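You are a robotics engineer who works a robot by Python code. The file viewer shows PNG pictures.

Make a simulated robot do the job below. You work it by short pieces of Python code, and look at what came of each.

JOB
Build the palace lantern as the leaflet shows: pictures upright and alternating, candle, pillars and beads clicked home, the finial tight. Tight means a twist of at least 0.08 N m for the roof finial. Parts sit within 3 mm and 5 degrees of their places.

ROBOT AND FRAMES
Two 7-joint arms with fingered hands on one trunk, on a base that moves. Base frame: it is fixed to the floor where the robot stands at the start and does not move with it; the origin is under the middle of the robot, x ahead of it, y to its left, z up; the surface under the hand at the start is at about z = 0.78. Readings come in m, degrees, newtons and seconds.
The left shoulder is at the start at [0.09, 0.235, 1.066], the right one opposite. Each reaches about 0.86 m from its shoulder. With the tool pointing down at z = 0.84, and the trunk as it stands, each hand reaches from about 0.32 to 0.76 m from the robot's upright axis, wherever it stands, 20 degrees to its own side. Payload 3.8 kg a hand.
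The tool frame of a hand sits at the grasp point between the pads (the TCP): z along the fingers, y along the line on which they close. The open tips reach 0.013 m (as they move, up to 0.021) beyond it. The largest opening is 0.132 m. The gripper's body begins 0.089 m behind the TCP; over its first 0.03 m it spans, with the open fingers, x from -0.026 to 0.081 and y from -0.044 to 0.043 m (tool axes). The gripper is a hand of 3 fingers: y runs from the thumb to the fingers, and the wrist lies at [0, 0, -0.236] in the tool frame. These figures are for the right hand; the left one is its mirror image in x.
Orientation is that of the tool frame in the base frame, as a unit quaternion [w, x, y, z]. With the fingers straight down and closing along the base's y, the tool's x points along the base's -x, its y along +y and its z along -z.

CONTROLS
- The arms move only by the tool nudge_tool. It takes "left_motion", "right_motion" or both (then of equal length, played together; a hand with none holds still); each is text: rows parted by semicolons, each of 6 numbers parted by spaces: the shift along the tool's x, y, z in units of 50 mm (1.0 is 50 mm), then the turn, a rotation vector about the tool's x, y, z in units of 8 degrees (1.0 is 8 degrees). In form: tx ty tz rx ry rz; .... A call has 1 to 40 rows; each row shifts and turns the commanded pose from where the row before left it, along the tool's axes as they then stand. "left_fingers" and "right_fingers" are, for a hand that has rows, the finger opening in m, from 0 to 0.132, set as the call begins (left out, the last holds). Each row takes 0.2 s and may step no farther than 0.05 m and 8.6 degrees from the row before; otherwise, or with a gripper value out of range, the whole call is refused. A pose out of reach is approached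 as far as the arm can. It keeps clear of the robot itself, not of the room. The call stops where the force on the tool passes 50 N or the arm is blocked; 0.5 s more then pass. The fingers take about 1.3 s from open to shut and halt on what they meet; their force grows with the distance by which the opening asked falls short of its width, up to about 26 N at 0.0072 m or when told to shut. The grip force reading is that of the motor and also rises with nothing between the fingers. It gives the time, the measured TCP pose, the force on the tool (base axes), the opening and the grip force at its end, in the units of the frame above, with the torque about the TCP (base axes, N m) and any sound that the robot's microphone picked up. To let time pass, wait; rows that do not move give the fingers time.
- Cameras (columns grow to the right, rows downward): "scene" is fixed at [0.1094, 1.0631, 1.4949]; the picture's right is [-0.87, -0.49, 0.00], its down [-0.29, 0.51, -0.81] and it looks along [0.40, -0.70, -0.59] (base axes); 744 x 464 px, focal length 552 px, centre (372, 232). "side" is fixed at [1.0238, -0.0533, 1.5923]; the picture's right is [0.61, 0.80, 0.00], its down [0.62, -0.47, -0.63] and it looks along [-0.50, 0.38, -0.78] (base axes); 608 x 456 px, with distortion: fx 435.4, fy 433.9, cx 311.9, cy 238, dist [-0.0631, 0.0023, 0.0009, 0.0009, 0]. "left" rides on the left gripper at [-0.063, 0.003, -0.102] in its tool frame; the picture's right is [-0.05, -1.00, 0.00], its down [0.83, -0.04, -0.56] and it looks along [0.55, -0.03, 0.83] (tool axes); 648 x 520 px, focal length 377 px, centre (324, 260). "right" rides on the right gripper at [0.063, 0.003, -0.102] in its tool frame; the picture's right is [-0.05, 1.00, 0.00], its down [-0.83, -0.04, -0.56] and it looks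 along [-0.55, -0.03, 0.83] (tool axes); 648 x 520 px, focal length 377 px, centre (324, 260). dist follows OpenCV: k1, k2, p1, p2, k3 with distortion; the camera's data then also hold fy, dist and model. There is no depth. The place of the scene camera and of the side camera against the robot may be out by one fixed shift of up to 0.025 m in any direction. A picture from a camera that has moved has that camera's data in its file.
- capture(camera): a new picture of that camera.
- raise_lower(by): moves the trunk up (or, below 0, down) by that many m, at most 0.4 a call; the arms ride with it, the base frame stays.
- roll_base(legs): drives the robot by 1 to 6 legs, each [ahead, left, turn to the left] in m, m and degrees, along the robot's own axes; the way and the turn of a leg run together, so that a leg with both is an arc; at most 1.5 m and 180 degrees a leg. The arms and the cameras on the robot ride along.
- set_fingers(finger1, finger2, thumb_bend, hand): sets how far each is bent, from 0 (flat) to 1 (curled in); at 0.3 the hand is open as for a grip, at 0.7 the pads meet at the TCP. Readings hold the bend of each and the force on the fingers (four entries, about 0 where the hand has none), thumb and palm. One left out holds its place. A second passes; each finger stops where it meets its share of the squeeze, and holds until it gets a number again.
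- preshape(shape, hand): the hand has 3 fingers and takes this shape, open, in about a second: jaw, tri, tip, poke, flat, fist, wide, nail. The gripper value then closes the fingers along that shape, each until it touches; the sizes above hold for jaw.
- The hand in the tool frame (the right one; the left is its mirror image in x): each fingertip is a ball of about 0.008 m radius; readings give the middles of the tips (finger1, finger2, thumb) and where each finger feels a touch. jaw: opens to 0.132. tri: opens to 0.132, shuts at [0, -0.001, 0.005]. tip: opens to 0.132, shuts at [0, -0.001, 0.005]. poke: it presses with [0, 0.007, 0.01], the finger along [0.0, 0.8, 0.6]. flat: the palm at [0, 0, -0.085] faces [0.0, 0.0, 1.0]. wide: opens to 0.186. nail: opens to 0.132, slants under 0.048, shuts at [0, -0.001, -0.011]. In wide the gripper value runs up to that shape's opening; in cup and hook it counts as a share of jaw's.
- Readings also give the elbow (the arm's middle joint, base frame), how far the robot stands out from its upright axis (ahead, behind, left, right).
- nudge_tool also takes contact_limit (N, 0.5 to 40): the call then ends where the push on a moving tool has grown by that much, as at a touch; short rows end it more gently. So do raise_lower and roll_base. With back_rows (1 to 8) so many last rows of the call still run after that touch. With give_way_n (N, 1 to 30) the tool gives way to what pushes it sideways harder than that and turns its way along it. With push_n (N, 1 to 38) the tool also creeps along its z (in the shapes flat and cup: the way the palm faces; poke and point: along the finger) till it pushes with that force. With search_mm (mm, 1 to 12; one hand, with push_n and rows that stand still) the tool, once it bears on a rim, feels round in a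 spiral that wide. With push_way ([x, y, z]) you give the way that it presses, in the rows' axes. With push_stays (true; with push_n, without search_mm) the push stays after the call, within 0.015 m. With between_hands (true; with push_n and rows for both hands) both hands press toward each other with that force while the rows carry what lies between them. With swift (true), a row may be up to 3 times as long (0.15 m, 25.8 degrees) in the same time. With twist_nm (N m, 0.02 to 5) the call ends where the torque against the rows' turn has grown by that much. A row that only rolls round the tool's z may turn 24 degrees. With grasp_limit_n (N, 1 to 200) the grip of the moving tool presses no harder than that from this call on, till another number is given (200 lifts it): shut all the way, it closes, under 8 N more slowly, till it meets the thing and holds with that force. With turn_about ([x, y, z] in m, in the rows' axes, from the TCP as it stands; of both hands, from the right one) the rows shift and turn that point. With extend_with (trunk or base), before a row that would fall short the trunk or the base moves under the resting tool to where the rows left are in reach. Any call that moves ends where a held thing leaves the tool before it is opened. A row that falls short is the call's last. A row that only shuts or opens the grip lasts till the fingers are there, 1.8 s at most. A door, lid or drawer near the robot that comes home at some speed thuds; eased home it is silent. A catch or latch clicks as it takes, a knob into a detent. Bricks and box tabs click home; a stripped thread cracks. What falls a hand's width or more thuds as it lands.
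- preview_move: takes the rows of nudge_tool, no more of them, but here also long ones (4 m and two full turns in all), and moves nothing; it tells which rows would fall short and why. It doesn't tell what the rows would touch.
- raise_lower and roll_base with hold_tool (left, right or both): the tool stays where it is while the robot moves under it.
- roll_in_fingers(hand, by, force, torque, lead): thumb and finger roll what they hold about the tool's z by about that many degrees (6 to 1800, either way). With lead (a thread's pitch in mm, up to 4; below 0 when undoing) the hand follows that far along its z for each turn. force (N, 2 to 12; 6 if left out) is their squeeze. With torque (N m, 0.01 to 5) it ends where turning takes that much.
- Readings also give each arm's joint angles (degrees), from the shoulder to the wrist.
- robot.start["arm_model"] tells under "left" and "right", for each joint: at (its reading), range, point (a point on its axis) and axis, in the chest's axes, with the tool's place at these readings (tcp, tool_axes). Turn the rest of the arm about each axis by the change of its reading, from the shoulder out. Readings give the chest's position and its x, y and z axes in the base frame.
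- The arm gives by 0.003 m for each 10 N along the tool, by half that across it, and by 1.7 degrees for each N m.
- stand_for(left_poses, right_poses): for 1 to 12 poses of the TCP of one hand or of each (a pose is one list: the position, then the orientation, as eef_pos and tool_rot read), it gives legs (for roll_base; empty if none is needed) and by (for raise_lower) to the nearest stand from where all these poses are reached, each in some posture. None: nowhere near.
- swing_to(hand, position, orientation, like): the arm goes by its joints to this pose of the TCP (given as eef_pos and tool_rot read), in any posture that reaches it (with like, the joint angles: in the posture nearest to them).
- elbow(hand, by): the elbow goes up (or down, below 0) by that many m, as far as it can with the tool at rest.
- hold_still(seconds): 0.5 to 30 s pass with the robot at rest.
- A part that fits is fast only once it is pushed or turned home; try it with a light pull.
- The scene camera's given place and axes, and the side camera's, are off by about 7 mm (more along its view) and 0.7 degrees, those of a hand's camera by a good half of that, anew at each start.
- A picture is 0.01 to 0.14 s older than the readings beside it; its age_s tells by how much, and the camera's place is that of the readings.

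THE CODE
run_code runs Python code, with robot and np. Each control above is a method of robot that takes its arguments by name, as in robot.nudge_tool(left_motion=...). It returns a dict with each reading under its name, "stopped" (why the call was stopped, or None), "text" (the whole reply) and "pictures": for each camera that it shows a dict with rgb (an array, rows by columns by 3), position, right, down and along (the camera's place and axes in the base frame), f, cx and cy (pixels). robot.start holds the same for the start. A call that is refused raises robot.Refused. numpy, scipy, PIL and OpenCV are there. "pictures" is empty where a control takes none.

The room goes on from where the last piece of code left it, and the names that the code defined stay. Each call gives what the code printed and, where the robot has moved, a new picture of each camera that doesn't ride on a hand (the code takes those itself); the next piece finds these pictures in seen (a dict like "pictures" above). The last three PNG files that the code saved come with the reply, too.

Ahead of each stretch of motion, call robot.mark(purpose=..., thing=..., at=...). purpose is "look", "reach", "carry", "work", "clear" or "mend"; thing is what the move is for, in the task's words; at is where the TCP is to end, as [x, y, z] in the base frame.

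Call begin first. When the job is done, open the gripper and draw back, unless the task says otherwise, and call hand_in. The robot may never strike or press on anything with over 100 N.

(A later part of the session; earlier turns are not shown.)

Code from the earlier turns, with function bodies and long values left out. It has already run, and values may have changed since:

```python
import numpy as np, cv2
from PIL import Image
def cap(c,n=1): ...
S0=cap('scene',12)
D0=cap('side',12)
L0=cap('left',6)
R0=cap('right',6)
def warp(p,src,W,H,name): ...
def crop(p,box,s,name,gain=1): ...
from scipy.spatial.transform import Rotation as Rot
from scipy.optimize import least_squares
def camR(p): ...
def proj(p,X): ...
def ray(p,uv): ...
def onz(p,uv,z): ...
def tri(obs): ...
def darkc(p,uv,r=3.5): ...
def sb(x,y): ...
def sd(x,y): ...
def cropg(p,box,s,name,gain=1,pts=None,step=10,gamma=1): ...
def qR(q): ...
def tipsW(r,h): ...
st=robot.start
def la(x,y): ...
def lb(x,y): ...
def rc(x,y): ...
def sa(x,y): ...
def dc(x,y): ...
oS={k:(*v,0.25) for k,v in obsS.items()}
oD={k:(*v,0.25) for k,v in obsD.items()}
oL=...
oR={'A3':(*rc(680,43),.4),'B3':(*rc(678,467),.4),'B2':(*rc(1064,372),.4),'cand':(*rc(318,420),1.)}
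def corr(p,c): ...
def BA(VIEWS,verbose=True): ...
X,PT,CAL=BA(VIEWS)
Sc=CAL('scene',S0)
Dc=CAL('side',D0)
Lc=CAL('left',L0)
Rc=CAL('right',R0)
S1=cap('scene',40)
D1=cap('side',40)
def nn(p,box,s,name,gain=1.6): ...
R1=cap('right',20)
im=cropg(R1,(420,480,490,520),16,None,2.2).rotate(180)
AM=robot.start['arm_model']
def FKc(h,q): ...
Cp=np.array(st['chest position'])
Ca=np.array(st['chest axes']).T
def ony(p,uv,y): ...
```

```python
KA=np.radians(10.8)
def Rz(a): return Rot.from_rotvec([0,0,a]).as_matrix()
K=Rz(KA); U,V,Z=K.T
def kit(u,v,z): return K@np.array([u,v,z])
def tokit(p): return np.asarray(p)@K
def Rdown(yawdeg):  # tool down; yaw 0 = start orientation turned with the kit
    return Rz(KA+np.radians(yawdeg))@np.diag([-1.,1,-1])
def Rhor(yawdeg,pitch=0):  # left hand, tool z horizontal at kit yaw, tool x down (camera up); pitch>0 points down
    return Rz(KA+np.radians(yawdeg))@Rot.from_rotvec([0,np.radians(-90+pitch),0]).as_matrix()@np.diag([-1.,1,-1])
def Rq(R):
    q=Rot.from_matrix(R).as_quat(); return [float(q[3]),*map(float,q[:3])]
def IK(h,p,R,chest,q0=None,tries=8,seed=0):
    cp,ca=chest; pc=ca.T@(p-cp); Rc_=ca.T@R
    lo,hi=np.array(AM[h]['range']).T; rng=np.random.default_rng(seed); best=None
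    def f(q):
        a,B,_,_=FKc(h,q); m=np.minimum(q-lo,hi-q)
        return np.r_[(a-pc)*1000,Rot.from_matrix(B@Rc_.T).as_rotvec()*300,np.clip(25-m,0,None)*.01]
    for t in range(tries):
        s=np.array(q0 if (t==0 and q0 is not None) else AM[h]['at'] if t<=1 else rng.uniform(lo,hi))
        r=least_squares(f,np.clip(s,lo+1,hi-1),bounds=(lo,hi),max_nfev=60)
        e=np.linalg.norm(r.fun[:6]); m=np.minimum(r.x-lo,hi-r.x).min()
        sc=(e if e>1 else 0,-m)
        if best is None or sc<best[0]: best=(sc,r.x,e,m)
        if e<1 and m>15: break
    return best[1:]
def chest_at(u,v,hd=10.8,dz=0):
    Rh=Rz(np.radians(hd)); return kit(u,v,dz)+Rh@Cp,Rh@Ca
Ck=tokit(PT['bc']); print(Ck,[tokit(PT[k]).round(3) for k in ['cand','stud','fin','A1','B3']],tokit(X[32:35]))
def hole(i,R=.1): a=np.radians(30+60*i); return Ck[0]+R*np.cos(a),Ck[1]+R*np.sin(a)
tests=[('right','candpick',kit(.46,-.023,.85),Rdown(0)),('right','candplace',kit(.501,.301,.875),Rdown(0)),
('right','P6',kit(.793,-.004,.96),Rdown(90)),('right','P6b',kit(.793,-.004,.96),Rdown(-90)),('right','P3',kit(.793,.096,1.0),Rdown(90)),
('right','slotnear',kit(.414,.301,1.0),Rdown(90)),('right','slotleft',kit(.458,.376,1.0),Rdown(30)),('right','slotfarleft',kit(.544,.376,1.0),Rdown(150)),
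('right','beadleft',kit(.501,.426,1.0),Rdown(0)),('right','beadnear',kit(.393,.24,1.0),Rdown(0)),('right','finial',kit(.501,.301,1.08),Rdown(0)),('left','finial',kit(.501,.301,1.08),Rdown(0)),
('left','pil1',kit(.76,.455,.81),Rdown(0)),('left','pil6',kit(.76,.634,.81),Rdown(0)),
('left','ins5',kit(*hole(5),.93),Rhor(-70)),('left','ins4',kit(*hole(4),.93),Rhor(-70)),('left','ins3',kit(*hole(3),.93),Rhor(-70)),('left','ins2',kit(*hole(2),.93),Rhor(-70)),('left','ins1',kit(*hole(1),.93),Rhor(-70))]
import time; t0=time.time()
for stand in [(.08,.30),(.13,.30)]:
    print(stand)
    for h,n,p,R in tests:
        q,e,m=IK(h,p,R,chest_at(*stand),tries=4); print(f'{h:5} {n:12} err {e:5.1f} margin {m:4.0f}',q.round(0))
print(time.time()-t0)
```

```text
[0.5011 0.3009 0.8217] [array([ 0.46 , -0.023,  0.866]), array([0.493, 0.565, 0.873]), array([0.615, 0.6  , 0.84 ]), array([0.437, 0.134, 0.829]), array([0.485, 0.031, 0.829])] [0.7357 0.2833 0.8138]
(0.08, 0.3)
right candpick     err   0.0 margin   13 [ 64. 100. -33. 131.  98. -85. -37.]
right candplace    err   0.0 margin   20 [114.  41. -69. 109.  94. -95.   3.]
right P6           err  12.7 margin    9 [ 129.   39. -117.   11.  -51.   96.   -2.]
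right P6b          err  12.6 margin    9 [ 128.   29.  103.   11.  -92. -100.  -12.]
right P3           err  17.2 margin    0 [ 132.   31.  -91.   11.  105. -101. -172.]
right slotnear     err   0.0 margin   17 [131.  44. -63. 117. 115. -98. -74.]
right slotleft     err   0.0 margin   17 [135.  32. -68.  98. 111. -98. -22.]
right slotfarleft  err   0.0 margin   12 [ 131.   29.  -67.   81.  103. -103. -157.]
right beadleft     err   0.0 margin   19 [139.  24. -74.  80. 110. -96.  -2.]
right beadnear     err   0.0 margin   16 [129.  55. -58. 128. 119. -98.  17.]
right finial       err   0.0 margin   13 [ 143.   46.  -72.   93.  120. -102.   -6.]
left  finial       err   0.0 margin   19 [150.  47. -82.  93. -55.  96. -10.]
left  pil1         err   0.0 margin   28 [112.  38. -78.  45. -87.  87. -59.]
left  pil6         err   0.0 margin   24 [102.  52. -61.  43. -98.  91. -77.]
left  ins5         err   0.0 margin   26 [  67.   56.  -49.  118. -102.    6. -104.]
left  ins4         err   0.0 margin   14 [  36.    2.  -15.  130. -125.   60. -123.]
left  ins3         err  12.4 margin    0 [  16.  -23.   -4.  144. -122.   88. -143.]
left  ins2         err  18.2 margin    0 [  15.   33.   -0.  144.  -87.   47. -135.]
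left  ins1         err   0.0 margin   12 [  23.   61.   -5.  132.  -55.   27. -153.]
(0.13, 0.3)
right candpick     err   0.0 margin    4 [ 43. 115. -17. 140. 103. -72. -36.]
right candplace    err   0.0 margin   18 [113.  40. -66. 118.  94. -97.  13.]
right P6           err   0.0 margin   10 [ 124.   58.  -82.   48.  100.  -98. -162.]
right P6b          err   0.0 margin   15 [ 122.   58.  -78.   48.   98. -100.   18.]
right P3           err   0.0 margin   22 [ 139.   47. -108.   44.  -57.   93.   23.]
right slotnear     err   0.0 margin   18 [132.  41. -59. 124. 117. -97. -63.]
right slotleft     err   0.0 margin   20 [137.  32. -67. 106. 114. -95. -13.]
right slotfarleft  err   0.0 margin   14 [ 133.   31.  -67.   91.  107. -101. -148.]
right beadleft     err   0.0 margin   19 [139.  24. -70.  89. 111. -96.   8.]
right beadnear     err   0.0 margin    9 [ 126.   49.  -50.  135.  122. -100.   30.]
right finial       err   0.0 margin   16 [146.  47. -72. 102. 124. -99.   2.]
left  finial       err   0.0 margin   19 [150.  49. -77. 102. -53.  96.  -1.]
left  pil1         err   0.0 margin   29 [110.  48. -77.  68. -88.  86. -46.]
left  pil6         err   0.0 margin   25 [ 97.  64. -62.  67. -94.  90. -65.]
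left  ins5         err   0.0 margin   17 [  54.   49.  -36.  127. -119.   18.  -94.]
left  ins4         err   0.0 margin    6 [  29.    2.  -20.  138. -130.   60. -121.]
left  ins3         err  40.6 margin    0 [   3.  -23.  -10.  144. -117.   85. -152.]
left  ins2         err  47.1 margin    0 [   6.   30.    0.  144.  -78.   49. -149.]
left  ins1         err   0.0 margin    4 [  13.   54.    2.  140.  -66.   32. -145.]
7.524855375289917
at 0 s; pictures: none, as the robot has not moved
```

```python
for stand in [(.06,.24,10.8),(.09,.22,10.8),(.07,.26,20),(.07,.28,0)]:
    print(stand); ch=chest_at(*stand)
    for h,n,p,R in [('left','pil6',kit(.745,.634,.81),Rdown(0)),('left','pil6up',kit(.745,.634,.87),Rdown(0)),('right','P6',kit(.793,-.004,.96),Rdown(-90)),('right','P3',kit(.793,.096,.96),Rdown(-90)),('right','cand',kit(.46,-.023,.85),Rdown(0))]:
        q,e,m=IK(h,p,R,ch,tries=3); print(f' {n}: {e:.0f}/{m:.0f}',end='')
    print()
    for i in [4,5,3,0,2,1]:
        s=''
        for yaw in [-30,-45,-60,-75,-90,-105,-120,-135]:
            q,e,m=IK('left',kit(*hole(i),.91),Rhor(yaw),ch,q0=[40,30,-20,125,-110,40,-120],tries=1); s+=f' {yaw}:{e:3.0f}/{m:2.0f}'
        print('  hole',i,s)
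def circ(c,r,n=24): a=np.linspace(0,2*np.pi,n,endpoint=False); return np.array(c)+r*np.c_[np.cos(a),np.sin(a),0*a]
c=PT['cand']; pts=np.r_[circ(c,.017),circ([c[0],c[1],.803],.017),[c+[0,0,.02]]]
a=cropg(S0,(435,175,470,230),14,None,1.4,proj(Sc,pts)); b=cropg(D0,(172,252,212,302),14,None,1.4,proj(Dc,pts)); d=cropg(R0,(370,30,465,125),8,None,1,proj(Rc,pts))
def side(ims,name):
    W=sum(i.width for i in ims); H=max(i.height for i in ims); o=Image.new('RGB',(W,H)); x=0
    for i in ims: o.paste(i,(x,0)); x+=i.width
    o.save(name)
side([a,b,d],'a.png')
```

```text
(0.06, 0.24, 10.8)
 pil6: 0/24 pil6up: 0/19 P6: 25/9 P3: 30/9 cand: 0/14
  hole 4  -30:  9/ 0 -45:  0/ 5 -60:  0/10 -75:  0/19 -90:  0/26 -105:  0/15 -120:  0/ 9 -135:  0/ 5
  hole 5  -30:  0/ 2 -45:  0/16 -60:  0/24 -75:  0/26 -90:  0/15 -105:  0/10 -120:  0/ 2 -135: 28/ 0
  hole 3  -30: 33/ 0 -45: 38/ 0 -60: 20/ 0 -75:  0/ 3 -90:  0/14 -105:  0/18 -120:  0/10 -135:  0/ 9
  hole 0  -30:  0/ 8 -45:  0/16 -60:  0/26 -75:  0/17 -90:  0/13 -105:  0/ 7 -120:  0/ 0 -135: 42/ 0
  hole 2  -30: 61/ 0 -45: 44/ 0 -60:  9/ 0 -75:  0/ 8 -90:  0/18 -105:  0/14 -120:  0/13 -135:  0/10
  hole 1  -30: 18/ 0 -45:  0/ 4 -60:  0/14 -75:  0/21 -90:  0/18 -105:  0/14 -120:  0/ 8 -135:  8/ 0
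(0.09, 0.22, 10.8)
 pil6: 0/24 pil6up: 0/19 P6: 2/9 P3: 9/9 cand: 0/7
  hole 4  -30:  0/ 0 -45:  0/ 0 -60:  0/ 4 -75:  0/13 -90:  0/25 -105:  0/17 -120:  0/10 -135:  0/ 7
  hole 5  -30:  0/ 4 -45:  0/10 -60:  0/19 -75:  0/26 -90:  0/18 -105:  0/ 9 -120:  0/ 6 -135: 10/ 0
  hole 3  -30: 50/ 0 -45: 54/ 0 -60: 37/ 0 -75:  4/ 0 -90:  0/ 9 -105:  0/16 -120:  0/11 -135:  0/ 9
  hole 0  -30:  0/ 3 -45:  0/11 -60:  0/22 -75:  0/19 -90:  0/14 -105:  0/11 -120:  0/ 4 -135: 29/ 0
  hole 2  -30: 71/ 0 -45: 50/ 0 -60: 17/ 0 -75:  0/ 5 -90:  0/15 -105:  0/14 -120:  0/15 -135:  0/11
  hole 1  -30: 30/ 0 -45:  0/ 1 -60:  0/12 -75:  0/21 -90:  0/18 -105:  0/14 -120:  0/ 9 -135:  1/ 0
(0.07, 0.26, 20)
 pil6: 11/9 pil6up: 11/9 P6: 0/12 P3: 0/9 cand: 0/8
  hole 4  -30: 14/ 0 -45:  0/ 9 -60:  0/17 -75:  0/26 -90:  0/25 -105:  0/15 -120:  0/ 7 -135:  0/ 0
  hole 5  -30:  0/ 0 -45:  0/23 -60:  0/31 -75:  0/28 -90:  0/16 -105:  0/ 5 -120:  6/ 0 -135: 47/ 0
  hole 3  -30:  9/ 0 -45: 15/ 0 -60:  0/ 0 -75:  0/ 8 -90:  0/19 -105:  0/18 -120:  0/11 -135:  0/ 9
  hole 0  -30:  0/14 -45:  0/21 -60:  0/31 -75:  0/19 -90:  0/15 -105:  0/ 6 -120:  9/ 0 -135: 55/ 0
  hole 2  -30: 46/ 0 -45: 32/ 0 -60:  0/ 0 -75:  0/10 -90:  0/20 -105:  0/ 9 -120:  0/10 -135:  0/ 8
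  hole 1  -30:  3/ 0 -45:  0/ 6 -60:  0/17 -75:  0/22 -90:  0/13 -105:  0/11 -120:  0/ 6 -135: 13/ 0
(0.07, 0.28, 0)
 pil6: 0/25 pil6up: 0/21 P6: 53/9 P3: 55/9 cand: 0/18
  hole 4  -30: 23/ 0 -45:  0/ 1 -60:  0/ 3 -75:  0/11 -90:  0/21 -105:  0/21 -120:  0/13 -135:  0/ 8
  hole 5  -30:  1/ 0 -45:  0/ 8 -60:  0/15 -75:  0/25 -90:  0/19 -105:  0/16 -120:  0/10 -135:  0/ 0
  hole 3  -30: 32/ 0 -45: 49/ 0 -60: 45/ 0 -75: 18/ 0 -90:  0/ 5 -105:  0/16 -120:  0/13 -135:  0/ 9
  hole 0  -30:  0/ 0 -45:  0/ 6 -60:  0/16 -75:  0/18 -90:  0/15 -105:  0/14 -120:  0/ 8 -135:  5/ 0
  hole 2  -30: 72/ 0 -45: 66/ 0 -60: 41/ 0 -75:  5/ 0 -90:  0/ 8 -105:  0/14 -120:  0/15 -135:  0/14
  hole 1  -30: 48/ 0 -45: 19/ 0 -60:  0/ 5 -75:  0/15 -90:  0/20 -105:  0/17 -120:  0/12 -135:  0/ 3
at 0 s; pictures: a.png
```

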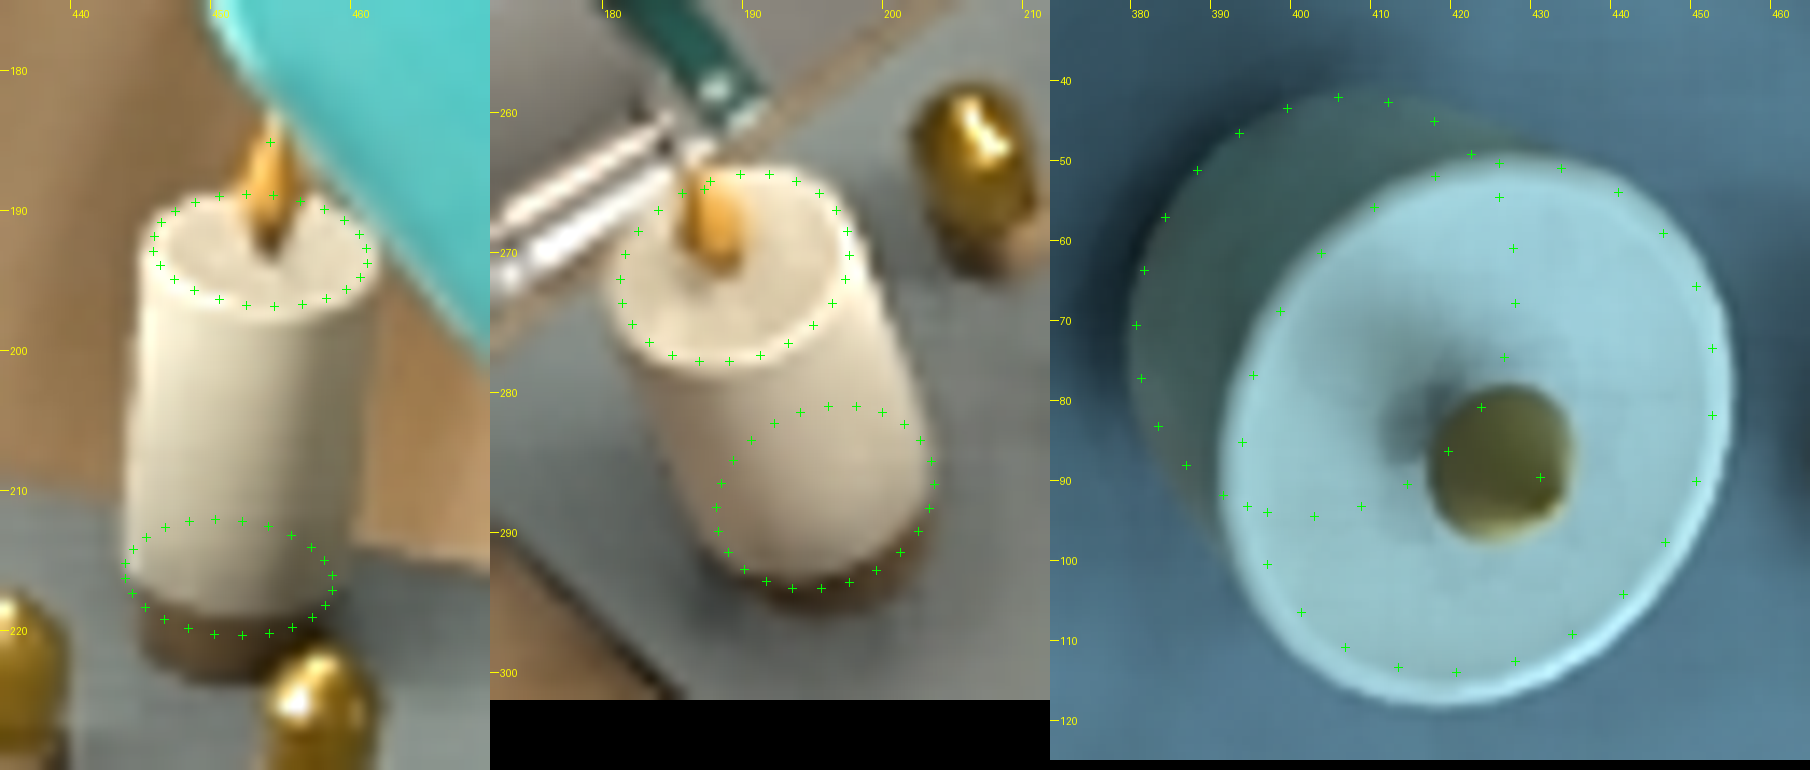

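```python
for n,uv in [('cab corner',(258,143)),('block',(291,156)),('stack',(321,148)),('car',(297,177)),('cab2',(180,94))]: print(n,onz(Dc,uv,0).round(2))
for n,uv in [('car',(173,272)),('block',(160,310)),('cab',(190,345))]: print(n,onz(Lc,uv,0).round(2))
def Rpick(pitch): return Rz(KA)@Rot.from_rotvec([0,np.radians(pitch),0]).as_matrix()@np.diag([-1.,1,-1])
print(Rpick(10)[:,2],Rhor(-90,10)[:,2])
for stand in [(.07,.27,10.8),(.06,.27,6),(.08,.25,10.8)]:
    print(stand); ch=chest_at(*stand)
    for h,n,p,R in [('left','pil6',kit(.746,.634,.81),Rpick(10)),('left','pil6up',kit(.746,.634,.85),Rpick(10)),('left','pil1',kit(.746,.455,.81),Rpick(10))]:
        q,e,m=IK(h,p,R,ch,tries=3); print(f' {n}: {e:.0f}/{m:.0f} elbow {q[3]:.0f}',end='')
    print()
    for i in [4,5,3,0,2,1]:
        s=''
        for yaw in [-45,-60,-75,-90,-105]:
            q,e,m=IK('left',kit(*hole(i),.915),Rhor(yaw,10),ch,q0=[40,30,-20,125,-110,40,-120],tries=1); s+=f' {yaw}:{e:3.0f}/{m:2.0f}'
        print('  hole',i,s)
from scipy.spatial.transform import Slerp
cur=robot.start
def pose(h,r=None):
    r=r or cur; return np.array(r[h+'_eef_pos'],float),qR(r[h+'_tool_rot'])
def dense(p0,R0,wps,blend=.03,v=.045,w=8.):
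    P=[p0]+[np.array(a[0],float) for a in wps]; Rs=[R0]
    for a in wps: Rs.append(a[1] if a[1] is not None else Rs[-1])
    ts=[0]
    for i in range(1,len(P)):
        ang=np.degrees(Rot.from_matrix(Rs[i]@Rs[i-1].T).magnitude())
        vv=wps[i-1][2] if len(wps[i-1])>2 else v
        ts.append(ts[-1]+max(np.linalg.norm(P[i]-P[i-1])/vv,ang/w,1e-3))
    ts=np.array(ts); P=np.array(P); sl=Slerp(ts,Rot.from_matrix(Rs))
    lin=lambda t:np.array([np.interp(t,ts,P[:,k]) for k in range(3)])
    def f(t):
        t=min(max(t,0),ts[-1]); p=lin(t)
        for i in range(1,len(ts)-1):
            b=min(blend/v,(ts[i]-ts[i-1])/2,(ts[i+1]-ts[i])/2)
            if abs(t-ts[i])<b:
                s=(t-ts[i]+b)/(2*b); p=(1-s)**2*lin(ts[i]-b)+2*s*(1-s)*P[i]+s*s*lin(ts[i]+b)
        return p,sl(t).as_matrix()
    return f,ts[-1]
def profile(n,ease=True):
    w=np.ones(n)
    if ease and n>=3: w[0]=.55; w[-1]=.45
    return np.cumsum(w)/w.sum()
def nrows(T): 
    n=max(1,int(np.ceil(T-1e-6)))
    return n+1 if n>=2 else n
def torows(p0,R0,poses):
    out=[]
    for p,R in poses:
        d=R0.T@(p-p0)/.05; a=np.degrees(Rot.from_matrix(R0.T@R).as_rotvec())/8
        out.append(' '.join(f'{x:.5f}' for x in np.r_[d,a])); p0,R0=p,R
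    return out
def plan(spec,n=None,**k):
    fs={h:dense(*pose(h),w,**k) for h,w in spec.items()}
    N=max(nrows(T) for f,T in fs.values()); N=max(N,n or 0)
    return {h:[f(s*T) for s in profile(N)] for h,(f,T) in fs.items()}
def show(r,hs=('left','right')):
    print('t',r['time_s'],'stopped:',r['stopped'],*[f'| {k}: {r[k]}' for k in r if 'sound' in k or 'heard' in k])
    for h in hs:
        print(' ',h,'kit',tokit(r[h+'_eef_pos']).round(4),'F',r[h+'_contact_force'],'T',r[h+'_wrist_torque'],'open',r[h+'_opening'],'grip',r[h+'_grasp_force'],'q',np.round(r[h+'_joint angles']).astype(int).tolist())
    known=set(robot.start.keys())
    for l in r['text'].split('\n'):
        if l.split(':')[0] not in known: print('  >',l)
LOG=[]
def did(r,hs=('left','right')):
    global cur; cur=r; LOG.append({k:v for k,v in r.items() if k!='pictures'}); show(r,hs); return r
def go(left=None,right=None,lf=None,rf=None,n=None,hold=0,pk={},**kw):
    spec={h:w for h,w in (('left',left),('right',right)) if w is not None}
    pl=plan(spec,n,**pk); a={}
    for h in pl: a[h+'_motion']='; '.join(torows(*pose(h),pl[h])+['0 0 0 0 0 0']*hold)
    if lf is not None: a['left_fingers']=lf
    if rf is not None: a['right_fingers']=rf
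    return did(robot.nudge_tool(**a,**kw),list(pl))
def prev(left=None,right=None,pk={}):
    spec={h:w for h,w in (('left',left),('right',right)) if w is not None}
    pl=plan(spec,None,**pk); r=robot.preview_move(**{h+'_motion':'; '.join(torows(*pose(h),pl[h])) for h in pl}); print(len(list(pl.values())[0]),'rows',r['text']); return r
def mark(purpose,thing,at): robot.mark(purpose=purpose,thing=thing,at=[round(float(x),4) for x in at])
r=prev(right=[([.4562,.0636,.92],None),([.4562,.0636,.852],None)]); print(r.keys())
```

```text
cab corner [-0.77  0.93  0.  ]
block [-0.56  1.01 -0.  ]
stack [-0.51  1.19  0.  ]
car [-0.4   0.93  0.  ]
cab2 [-1.53  0.8   0.  ]
car [-0.37  0.93  0.  ]
block [-0.57  1.01  0.  ]
cab [-0.76  0.92  0.  ]
[-0.1706 -0.0325 -0.9848] [ 0.1845 -0.9674 -0.1736]
(0.07, 0.27, 10.8)
 pil6: 14/9 elbow 11 pil6up: 14/9 elbow 11 pil1: 5/9 elbow 11
  hole 4  -45:  6/ 0 -60:  0/ 6 -75:  0/15 -90:  0/26 -105:  0/25
  hole 5  -45:  0/12 -60:  0/20 -75:  0/31 -90:  0/27 -105:  0/15
  hole 3  -45: 62/ 0 -60: 46/ 0 -75: 10/ 0 -90:  0/ 8 -105:  0/20
  hole 0  -45:  0/10 -60:  0/20 -75:  0/32 -90:  0/22 -105:  0/13
  hole 2  -45: 81/ 0 -60: 44/ 0 -75:  2/ 0 -90:  0/10 -105:  0/21
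  hole 1  -45: 17/ 0 -60:  0/ 6 -75:  0/18 -90:  0/25 -105:  0/16
(0.06, 0.27, 6)
 pil6: 8/9 elbow 11 pil6up: 8/9 elbow 11 pil1: 0/17 elbow 23
  hole 4  -45:  5/ 0 -60:  0/ 4 -75:  0/13 -90:  0/24 -105:  0/25
  hole 5  -45:  0/10 -60:  0/18 -75:  0/29 -90:  0/29 -105:  0/18
  hole 3  -45: 70/ 0 -60: 54/ 0 -75: 18/ 0 -90:  0/ 6 -105:  0/18
  hole 0  -45:  0/ 8 -60:  0/18 -75:  0/31 -90:  0/24 -105:  0/13
  hole 2  -45: 84/ 0 -60: 48/ 0 -75:  5/ 0 -90:  0/ 9 -105:  0/20
  hole 1  -45: 20/ 0 -60:  0/ 6 -75:  0/17 -90:  0/25 -105:  0/21
(0.08, 0.25, 10.8)
 pil6: 10/9 elbow 11 pil6up: 9/9 elbow 11 pil1: 0/18 elbow 25
  hole 4  -45:  2/ 0 -60:  0/ 4 -75:  0/12 -90:  0/24 -105:  0/25
  hole 5  -45:  0/10 -60:  0/17 -75:  0/29 -90:  0/27 -105:  0/15
  hole 3  -45: 75/ 0 -60: 56/ 0 -75: 19/ 0 -90:  0/ 6 -105:  0/17
  hole 0  -45:  0/ 8 -60:  0/19 -75:  0/31 -90:  0/22 -105:  0/14
  hole 2  -45: 82/ 0 -60: 45/ 0 -75:  3/ 0 -90:  0/10 -105:  0/20
  hole 1  -45: 17/ 0 -60:  0/ 7 -75:  0/18 -90:  0/24 -105:  0/17
5 rows every row is in reach
right fingertips at the last pose, as now bent (base frame): [[0.444, 0.137, 0.847], [0.468, 0.137, 0.847], [0.456, -0.012, 0.848]]
dict_keys(['stopped', 'text', 'every row is in reach', 'right fingertips at the last pose, as now bent (base frame)', 'pictures'])
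at 0 s; pictures: scene, side
```

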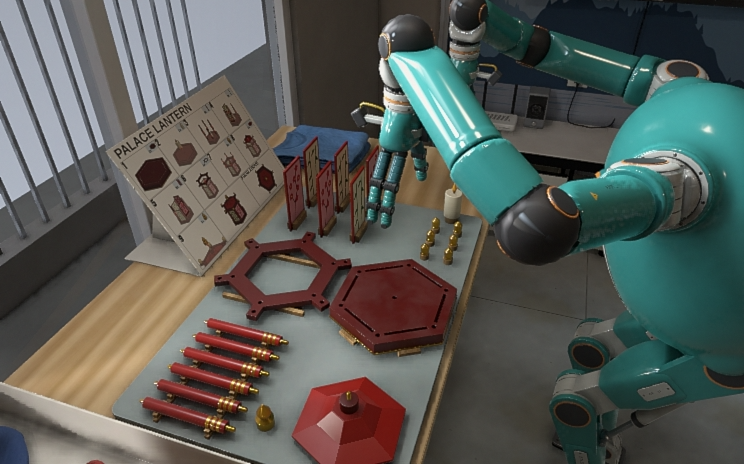

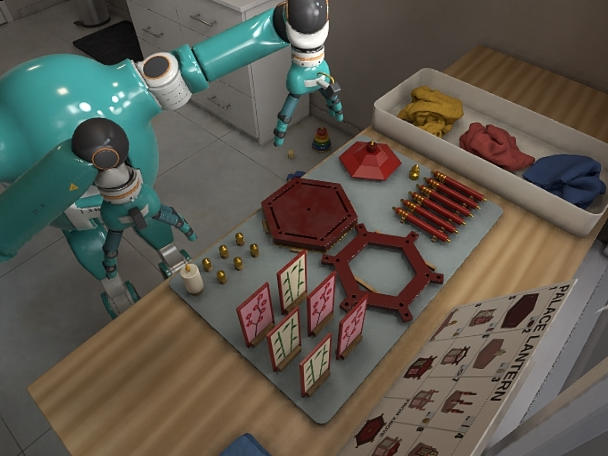

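```python
mark('reach','candle',[.4562,.0636,.852])
r=go(right=[([.4562,.0636,.915],None)],rf=.062)
R2=cap('right',4)
def mount(h,p,r=None):
    pt,Rt=pose(h,r); return (p['position']-pt)@Rt, np.degrees(Rot.from_matrix(Rt.T@camR(p)).as_rotvec())
print(mount('right',R2),mount('right',R0,st)); print(r['text'])
q=CAL('right',R2); c=PT['cand']
cropg(R2,(0,0,648,520),2,'a.png',1.3,proj(q,np.r_[circ(c,.0185),[PT[k] for k in ['A1','A2','A3','B1','B2','B3']],tipsW(cur,'right')]),step=50)
```

```text
t 1.3 stopped: None
  right kit [ 0.46   -0.023   0.9142] F [-0.2, 0.0, -0.1] T [0.0, -0.03, 0.06] open 0.0726 grip 6.2 q [120, 30, -67, 91, 95, -99, -3]
  > right joints allow a turn about the tool's z of: [170.0, -170.0]
(array([ 0.0624,  0.0017, -0.102 ]), array([-25.9461, -27.4152,  90.0828])) (array([ 0.0635,  0.0024, -0.1016]), array([-25.8434, -27.2683,  90.0359]))
time_s: 1.3
left_eef_pos: [0.4218, 0.4015, 1.0569]
left_tool_rot: [0.0, 0.0, 1.0, 0.0]
left_contact_force: [0.1, 0.0, 0.2]
left_wrist_torque: [0.0, 0.01, -0.01]
left_opening: 0.1318
left_grasp_force: 0.1
left_shape: jaw
left_bend: [0.3, 0.3, 0.3]
left_finger forces: [0.0, 0.0, 0.0, 0.1, 0.1, 0.0]
left_fingertips: [[-0.012, 0.0737, 0.0049], [0.0121, 0.0744, 0.0057], [0.0002, -0.0747, 0.0037]]
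left_joint angles: [103.9, 101.6, -43.4, 102.4, -68.2, 115.2, -55.1]
left_elbow: [0.1865, 0.5317, 1.1577]
right_eef_pos: [0.4562, 0.0636, 0.9142]
right_tool_rot: [0.0, 0.0, 1.0, -0.001]
right_contact_force: [-0.2, 0.0, -0.1]
right_wrist_torque: [0.0, -0.03, 0.06]
right_opening: 0.0726
right_grasp_force: 6.2
right_shape: jaw
right_bend: [0.5, 0.5, 0.46]
right_finger forces: [0.0, 0.1, 0.1, 0.0, 0.0, 0.0]
right_fingertips: [[0.0117, 0.0401, 0.0046], [-0.0121, 0.0406, 0.0053], [0.0004, -0.0464, 0.0037]]
right_joint angles: [120.5, 30.4, -66.7, 90.6, 95.0, -98.8, -2.8]
right_elbow: [0.4141, -0.2269, 1.1031]
right joints allow a turn about the tool's z of: [170.0, -170.0]
trunk travel left (down, up): [-0.364, 0.118]
robot x, y, heading: [-0.0014, -0.0029, -0.0]
stands out: [0.509, 0.28, 0.598, 0.31]
chest position: [0.0433, -0.0002, 1.0631]
chest axes: [[0.8841, 0.0, -0.4674], [0.0, 1.0, 0.0], [0.4674, 0.0, 0.8841]]
at 1 s; pictures: scene, side, a.png
```

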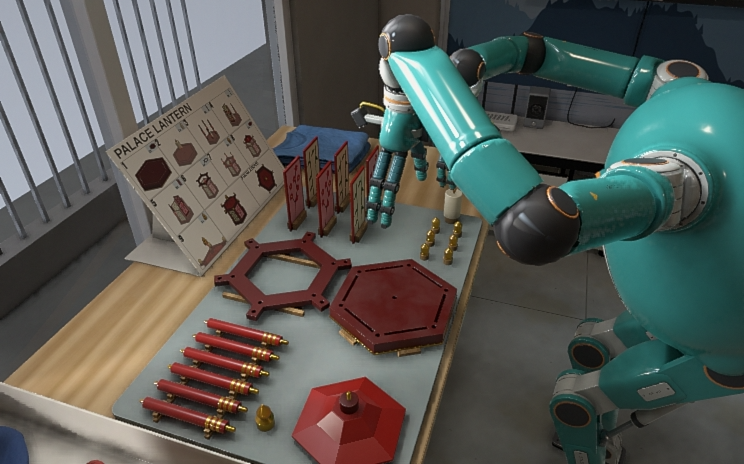

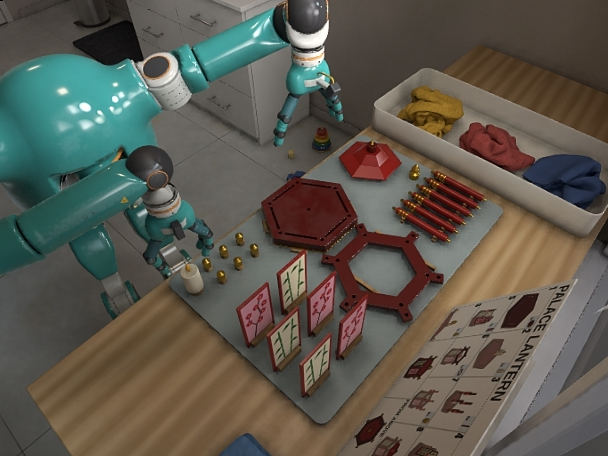

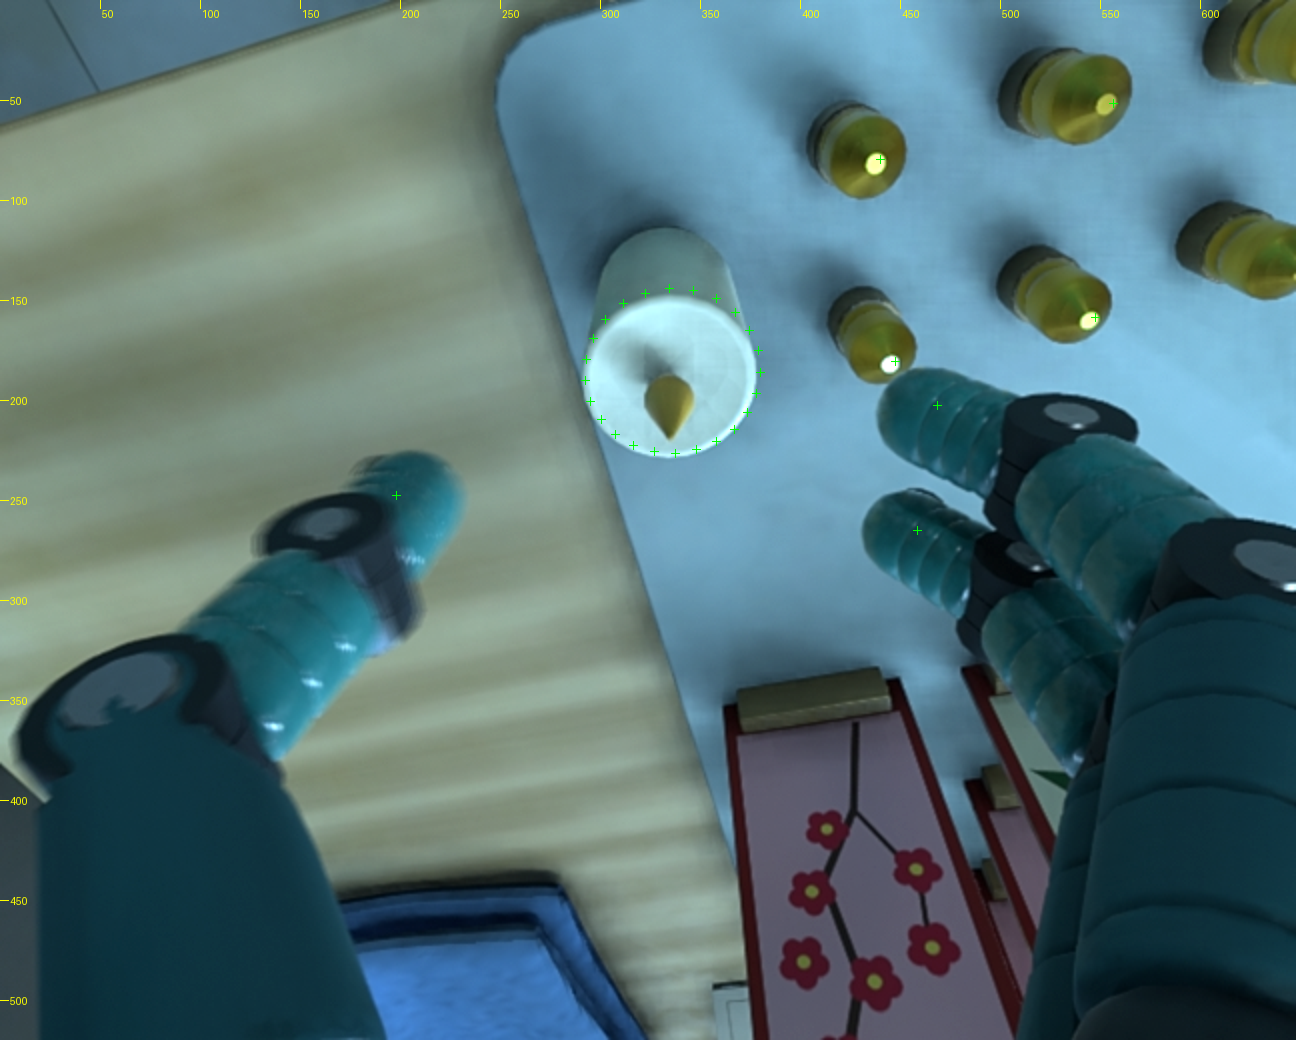

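```python
def nomR(h):
    M=np.array([[-.0523,.9986,0],[-.8305,-.0435,-.5553],[-.5545,-.029,.8317]]).T
    if h=='left': M=np.array([[-.0523,-.9986,0],[.8305,-.0435,-.5553],[.5545,-.029,.8317]]).T
    u,s,vt=np.linalg.svd(M); return u@vt
NOM={'left':(np.array([-.063,.003,-.102]),nomR('left')),'right':(np.array([.063,.003,-.102]),nomR('right'))}
def bytool(h,p,r=None):
    pt,Rt=pose(h,r); q=dict(p); q['raw']=(p['position'],camR(p)); q['tool']=(pt,Rt); q['h']=h
    q['position']=pt+Rt@NOM[h][0]; q['right'],q['down'],q['along']=(Rt@NOM[h][1]).T; return q
def hcap(h,n=3): return bytool(h,cap(h,n))
L0t=bytool('left',L0,st); R0t=bytool('right',R0,st); R2t=bytool('right',R2)
def brightc(p,uv,r=6):
    g=p['rgb'][:,:,:2].astype(float).mean(2); u,v=uv
    for it in range(4):
        R=int(r+3); x0,y0=int(u)-R,int(v)-R
        yy,xx=np.mgrid[y0:y0+2*R+1,x0:x0+2*R+1]; w=g[yy,xx]; d=np.hypot(xx+.5-u,yy+.5-v)
        hi=np.median(w[d<2]); lo=np.median(w[(d>r)&(d<r+2)])
        ww=np.clip((w-lo)/(hi-lo)*2-.5,0,1)*(d<r+.5)
        u,v=((xx+.5)*ww).sum()/ww.sum(),((yy+.5)*ww).sum()/ww.sum()
    return np.array([u,v])
oR2={k:(*brightc(R2,v),.4) for k,v in {'A3':(438,81.5),'A2':(553,52),'B3':(445,182),'B2':(544,160)}.items()}; print(oR2)
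oR2['cand']=(335,190,1.); oR2['flame']=(334.5,220,.7); oR['flame']=(432.5,92,1.2); oS['flame']=(454.8,182.5,1.)
# flower centres of panel 4
fl0=[(459.5,301.8),(498.4,311),(455.8,320.8),(507.6,333.3),(455.5,341.5),(485.3,344.8),(475.4,369)]
fl2=[(413.5,414.5),(458,435),(406,446),(466,474),(402,481),(437.5,491),None]
for i,(a,b) in enumerate(zip(fl0,fl2)):
    if b: oR[f'fl{i}']=(*brightc(R0,a,3.5),.3); oR2[f'fl{i}']=(*brightc(R2,b,4.5),.3)
VIEWS=[('scene',S0,oS),('side',D0,oD),('left',L0t,oL),('right',R0t,oR),('right',R2t,oR2)]
X,PT,CAL=BA(VIEWS)
```

```text
{'A3': (np.float64(437.91313192346433), np.float64(82.05605236656596), 0.4), 'A2': (np.float64(553.1187791773099), np.float64(52.44776711001497), 0.4), 'B3': (np.float64(445.19999408563996), np.float64(182.20771232552642), 0.4), 'B2': (np.float64(544.7205710694084), np.float64(160.36208135045345), 0.4)}
scene {'A1': (-0.7, 1.0), 'cand': (-0.2, -0.6)} rms 0.26
side {'A1': (0.8, -0.6), 'fin': (-0.6, -0.1), 'k1': (-0.1, 0.7), 'Lt': (-0.1, -0.7)} rms 0.26
left {'A2': (-0.1, 1.1)} rms 0.32
right {'flame': (1.0, 0.9)} rms 0.3
right {} rms 0.13
scene [ 3.2 -2.6 -4.3] [0.19 0.05 0.34]
side [3.3 1.2 3.7] [ 0.11 -0.11  0.21]
left [-1.8  1.6 -2.1] [ 0.06  0.09 -0.05]
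right [-3.2  0.6 -1.9] [ 0.25 -0.45 -0.39]
shift [-0.0058  0.007   0.0193] base [0.4357 0.3895 0.8212] 40.56 0.1 ring [0.6698 0.4164 0.8133] 40.65 0.1249
A1 [0.4037 0.2129 0.8281]
A2 [0.4129 0.1613 0.8281]
A3 [0.4223 0.1121 0.8281]
B1 [0.4529 0.2209 0.8281]
B2 [0.4618 0.1706 0.8281]
B3 [0.4713 0.1215 0.8281]
cand [0.4567 0.0631 0.8661]
fin [0.4919 0.7053 0.8392]
fl0 [0.635  0.113  0.8543]
fl1 [0.6303 0.1386 0.873 ]
fl2 [0.637  0.1042 0.8761]
fl3 [0.631  0.1365 0.8979]
fl4 [0.6384 0.0981 0.8979]
fl5 [0.6347 0.1177 0.9056]
flame [0.4572 0.0626 0.8932]
k0 [0.3992 0.5628 0.8036]
k1 [0.4618 0.6239 0.8036]
k2 [0.4394 0.7098 0.8036]
k5 [0.3145 0.5864 0.8036]
stud [0.3782 0.6474 0.8729]
at 1 s; pictures: none, as the robot has not moved
```

```python
Rs=np.diag([-1.,1,-1])
r=go(right=[([.4567,.0621,.853],Rs)],rf=.05)
def grip(h,val=0,**kw): return did(robot.nudge_tool(**{h+'_motion':'0 0 0 0 0 0',h+'_fingers':val},**kw),[h])
r=grip('right',0)
print(r['right_fingertips'],r['right_finger forces'],[l for l in r['text'].split('\n') if 'touch' in l])
R3=hcap('right'); q=CAL('right',R3); c=PT['cand']
cropg(R3,(0,0,648,520),2,'a.png',1.3,proj(q,np.r_[circ(c,.0185),[PT[k] for k in ['A1','A2','A3','B1','B2','B3','flame']],tipsW(cur,'right')]),step=50)
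```

```text
t 2.6 stopped: None
  right kit [ 0.4605 -0.0239  0.8533] F [-0.3, -0.5, 0.3] T [0.0, -0.02, 0.02] open 0.0497 grip 0.0 q [115, 30, -70, 93, 89, -94, -2]
  > right joints allow a turn about the tool's z of: [170.0, -170.0]
t 3.9 stopped: None
  right kit [ 0.4607 -0.0238  0.8535] F [-0.4, -0.2, -0.2] T [-0.02, 0.0, -0.02] open 0.0301 grip 25.9 q [115, 30, -70, 93, 89, -94, -2]
  > left_mean force: [-0.15, -0.17, 0.01]
  > right_mean force: [0.13, 0.12, -0.03]
  > right_touch: [[0.0101, 0.0182, 0.0053], [-0.0091, 0.0184, 0.0051], [0.0003, -0.0167, 0.0047]]
  > right joints allow a turn about the tool's z of: [170.0, -170.0]
[[0.0124, 0.0233, 0.0041], [-0.0124, 0.0218, 0.0056], [-0.0004, -0.0234, 0.0026]] [10.7, 9.0, 0.1, 0.1, 19.7, 0.1] ['right_touch: [[0.0101, 0.0182, 0.0053], [-0.0091, 0.0184, 0.0051], [0.0003, -0.0167, 0.0047]]']
at 4 s; pictures: scene, side, a.png
```

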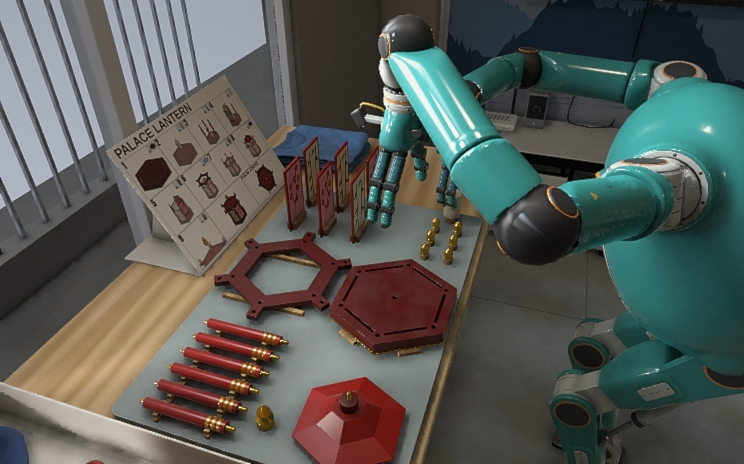

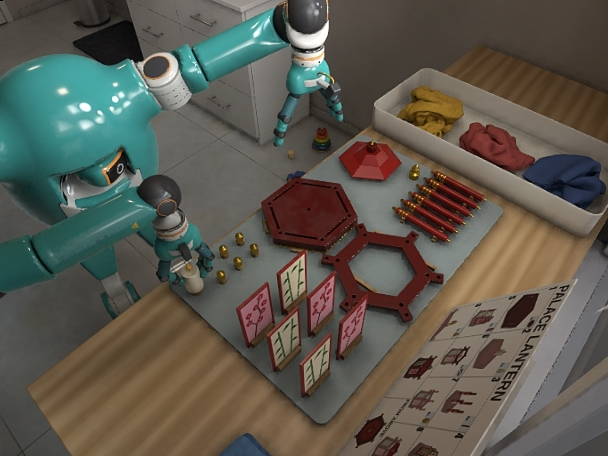

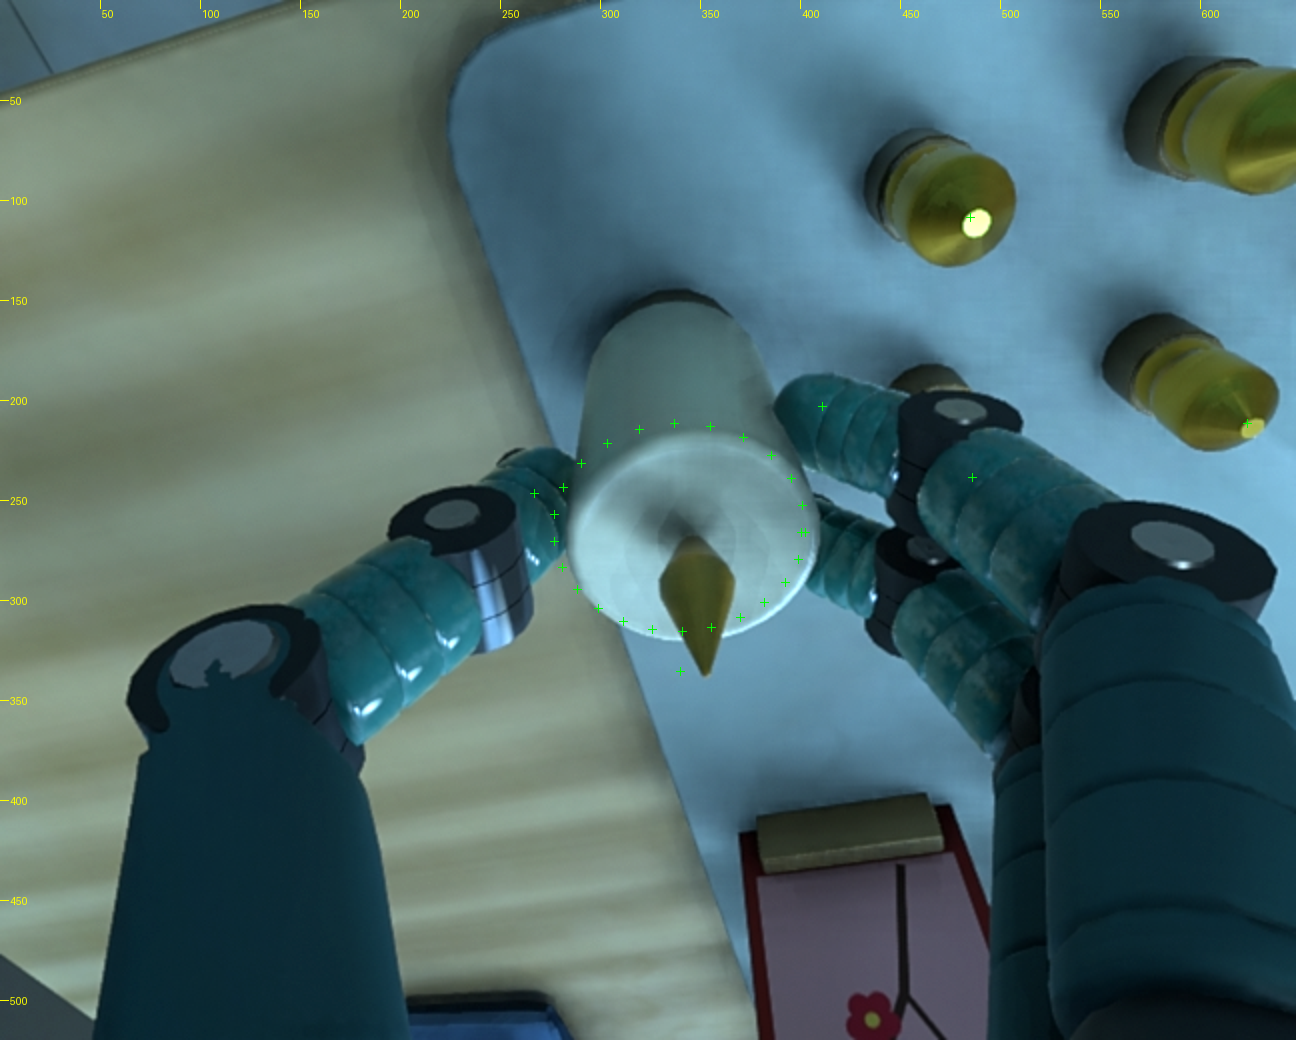

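```python
oR3={k:(*brightc(R3,v,8),.5) for k,v in {'A3':(488,111.5),'B2':(626,214)}.items()}; oR3['fl0']=(*brightc(R3,(436,510),5),.4)
mark('carry','candle',[.4357,.3895,.869])
p,R=pose('right')
r=go(right=[(p+[0,0,.02],Rs,.02),([.462,.085,.925],Rs)])
R4=hcap('right'); S4=cap('scene',4); D4=cap('side',4)
q=CAL('right',R4)
cropg(R4,(0,0,648,520),2,'a.png',1.3,proj(q,np.r_[[PT[k] for k in ['A1','A2','A3','B1','B2','B3','fl0','fl1','fl2','fl3','fl4']],tipsW(cur,'right')]),step=50)
side([cropg(S4,(415,140,480,240),9,None,1.4),cropg(D4,(160,215,230,305),10,None,1.4)],'b.png')
print(r['right_fingertips'],r['right_finger forces'])
```

```text
t 5.1 stopped: None
  right kit [ 0.4698 -0.0052  0.9253] F [0.5, -0.1, -0.3] T [0.02, 0.04, 0.02] open 0.0301 grip 26.4 q [123, 27, -67, 85, 96, -100, -4]
  > right_touch: [[0.0096, 0.0174, 0.0053], [-0.0087, 0.0179, 0.005], [0.0, -0.0174, 0.0031]]
  > right joints allow a turn about the tool's z of: [180.0, -160.0]
[[0.0124, 0.0233, 0.0041], [-0.0124, 0.0218, 0.0056], [-0.0004, -0.0234, 0.0026]] [12.6, 11.1, 0.0, 0.0, 23.6, 0.0]
at 5 s; pictures: scene, side, a.png, b.png
```

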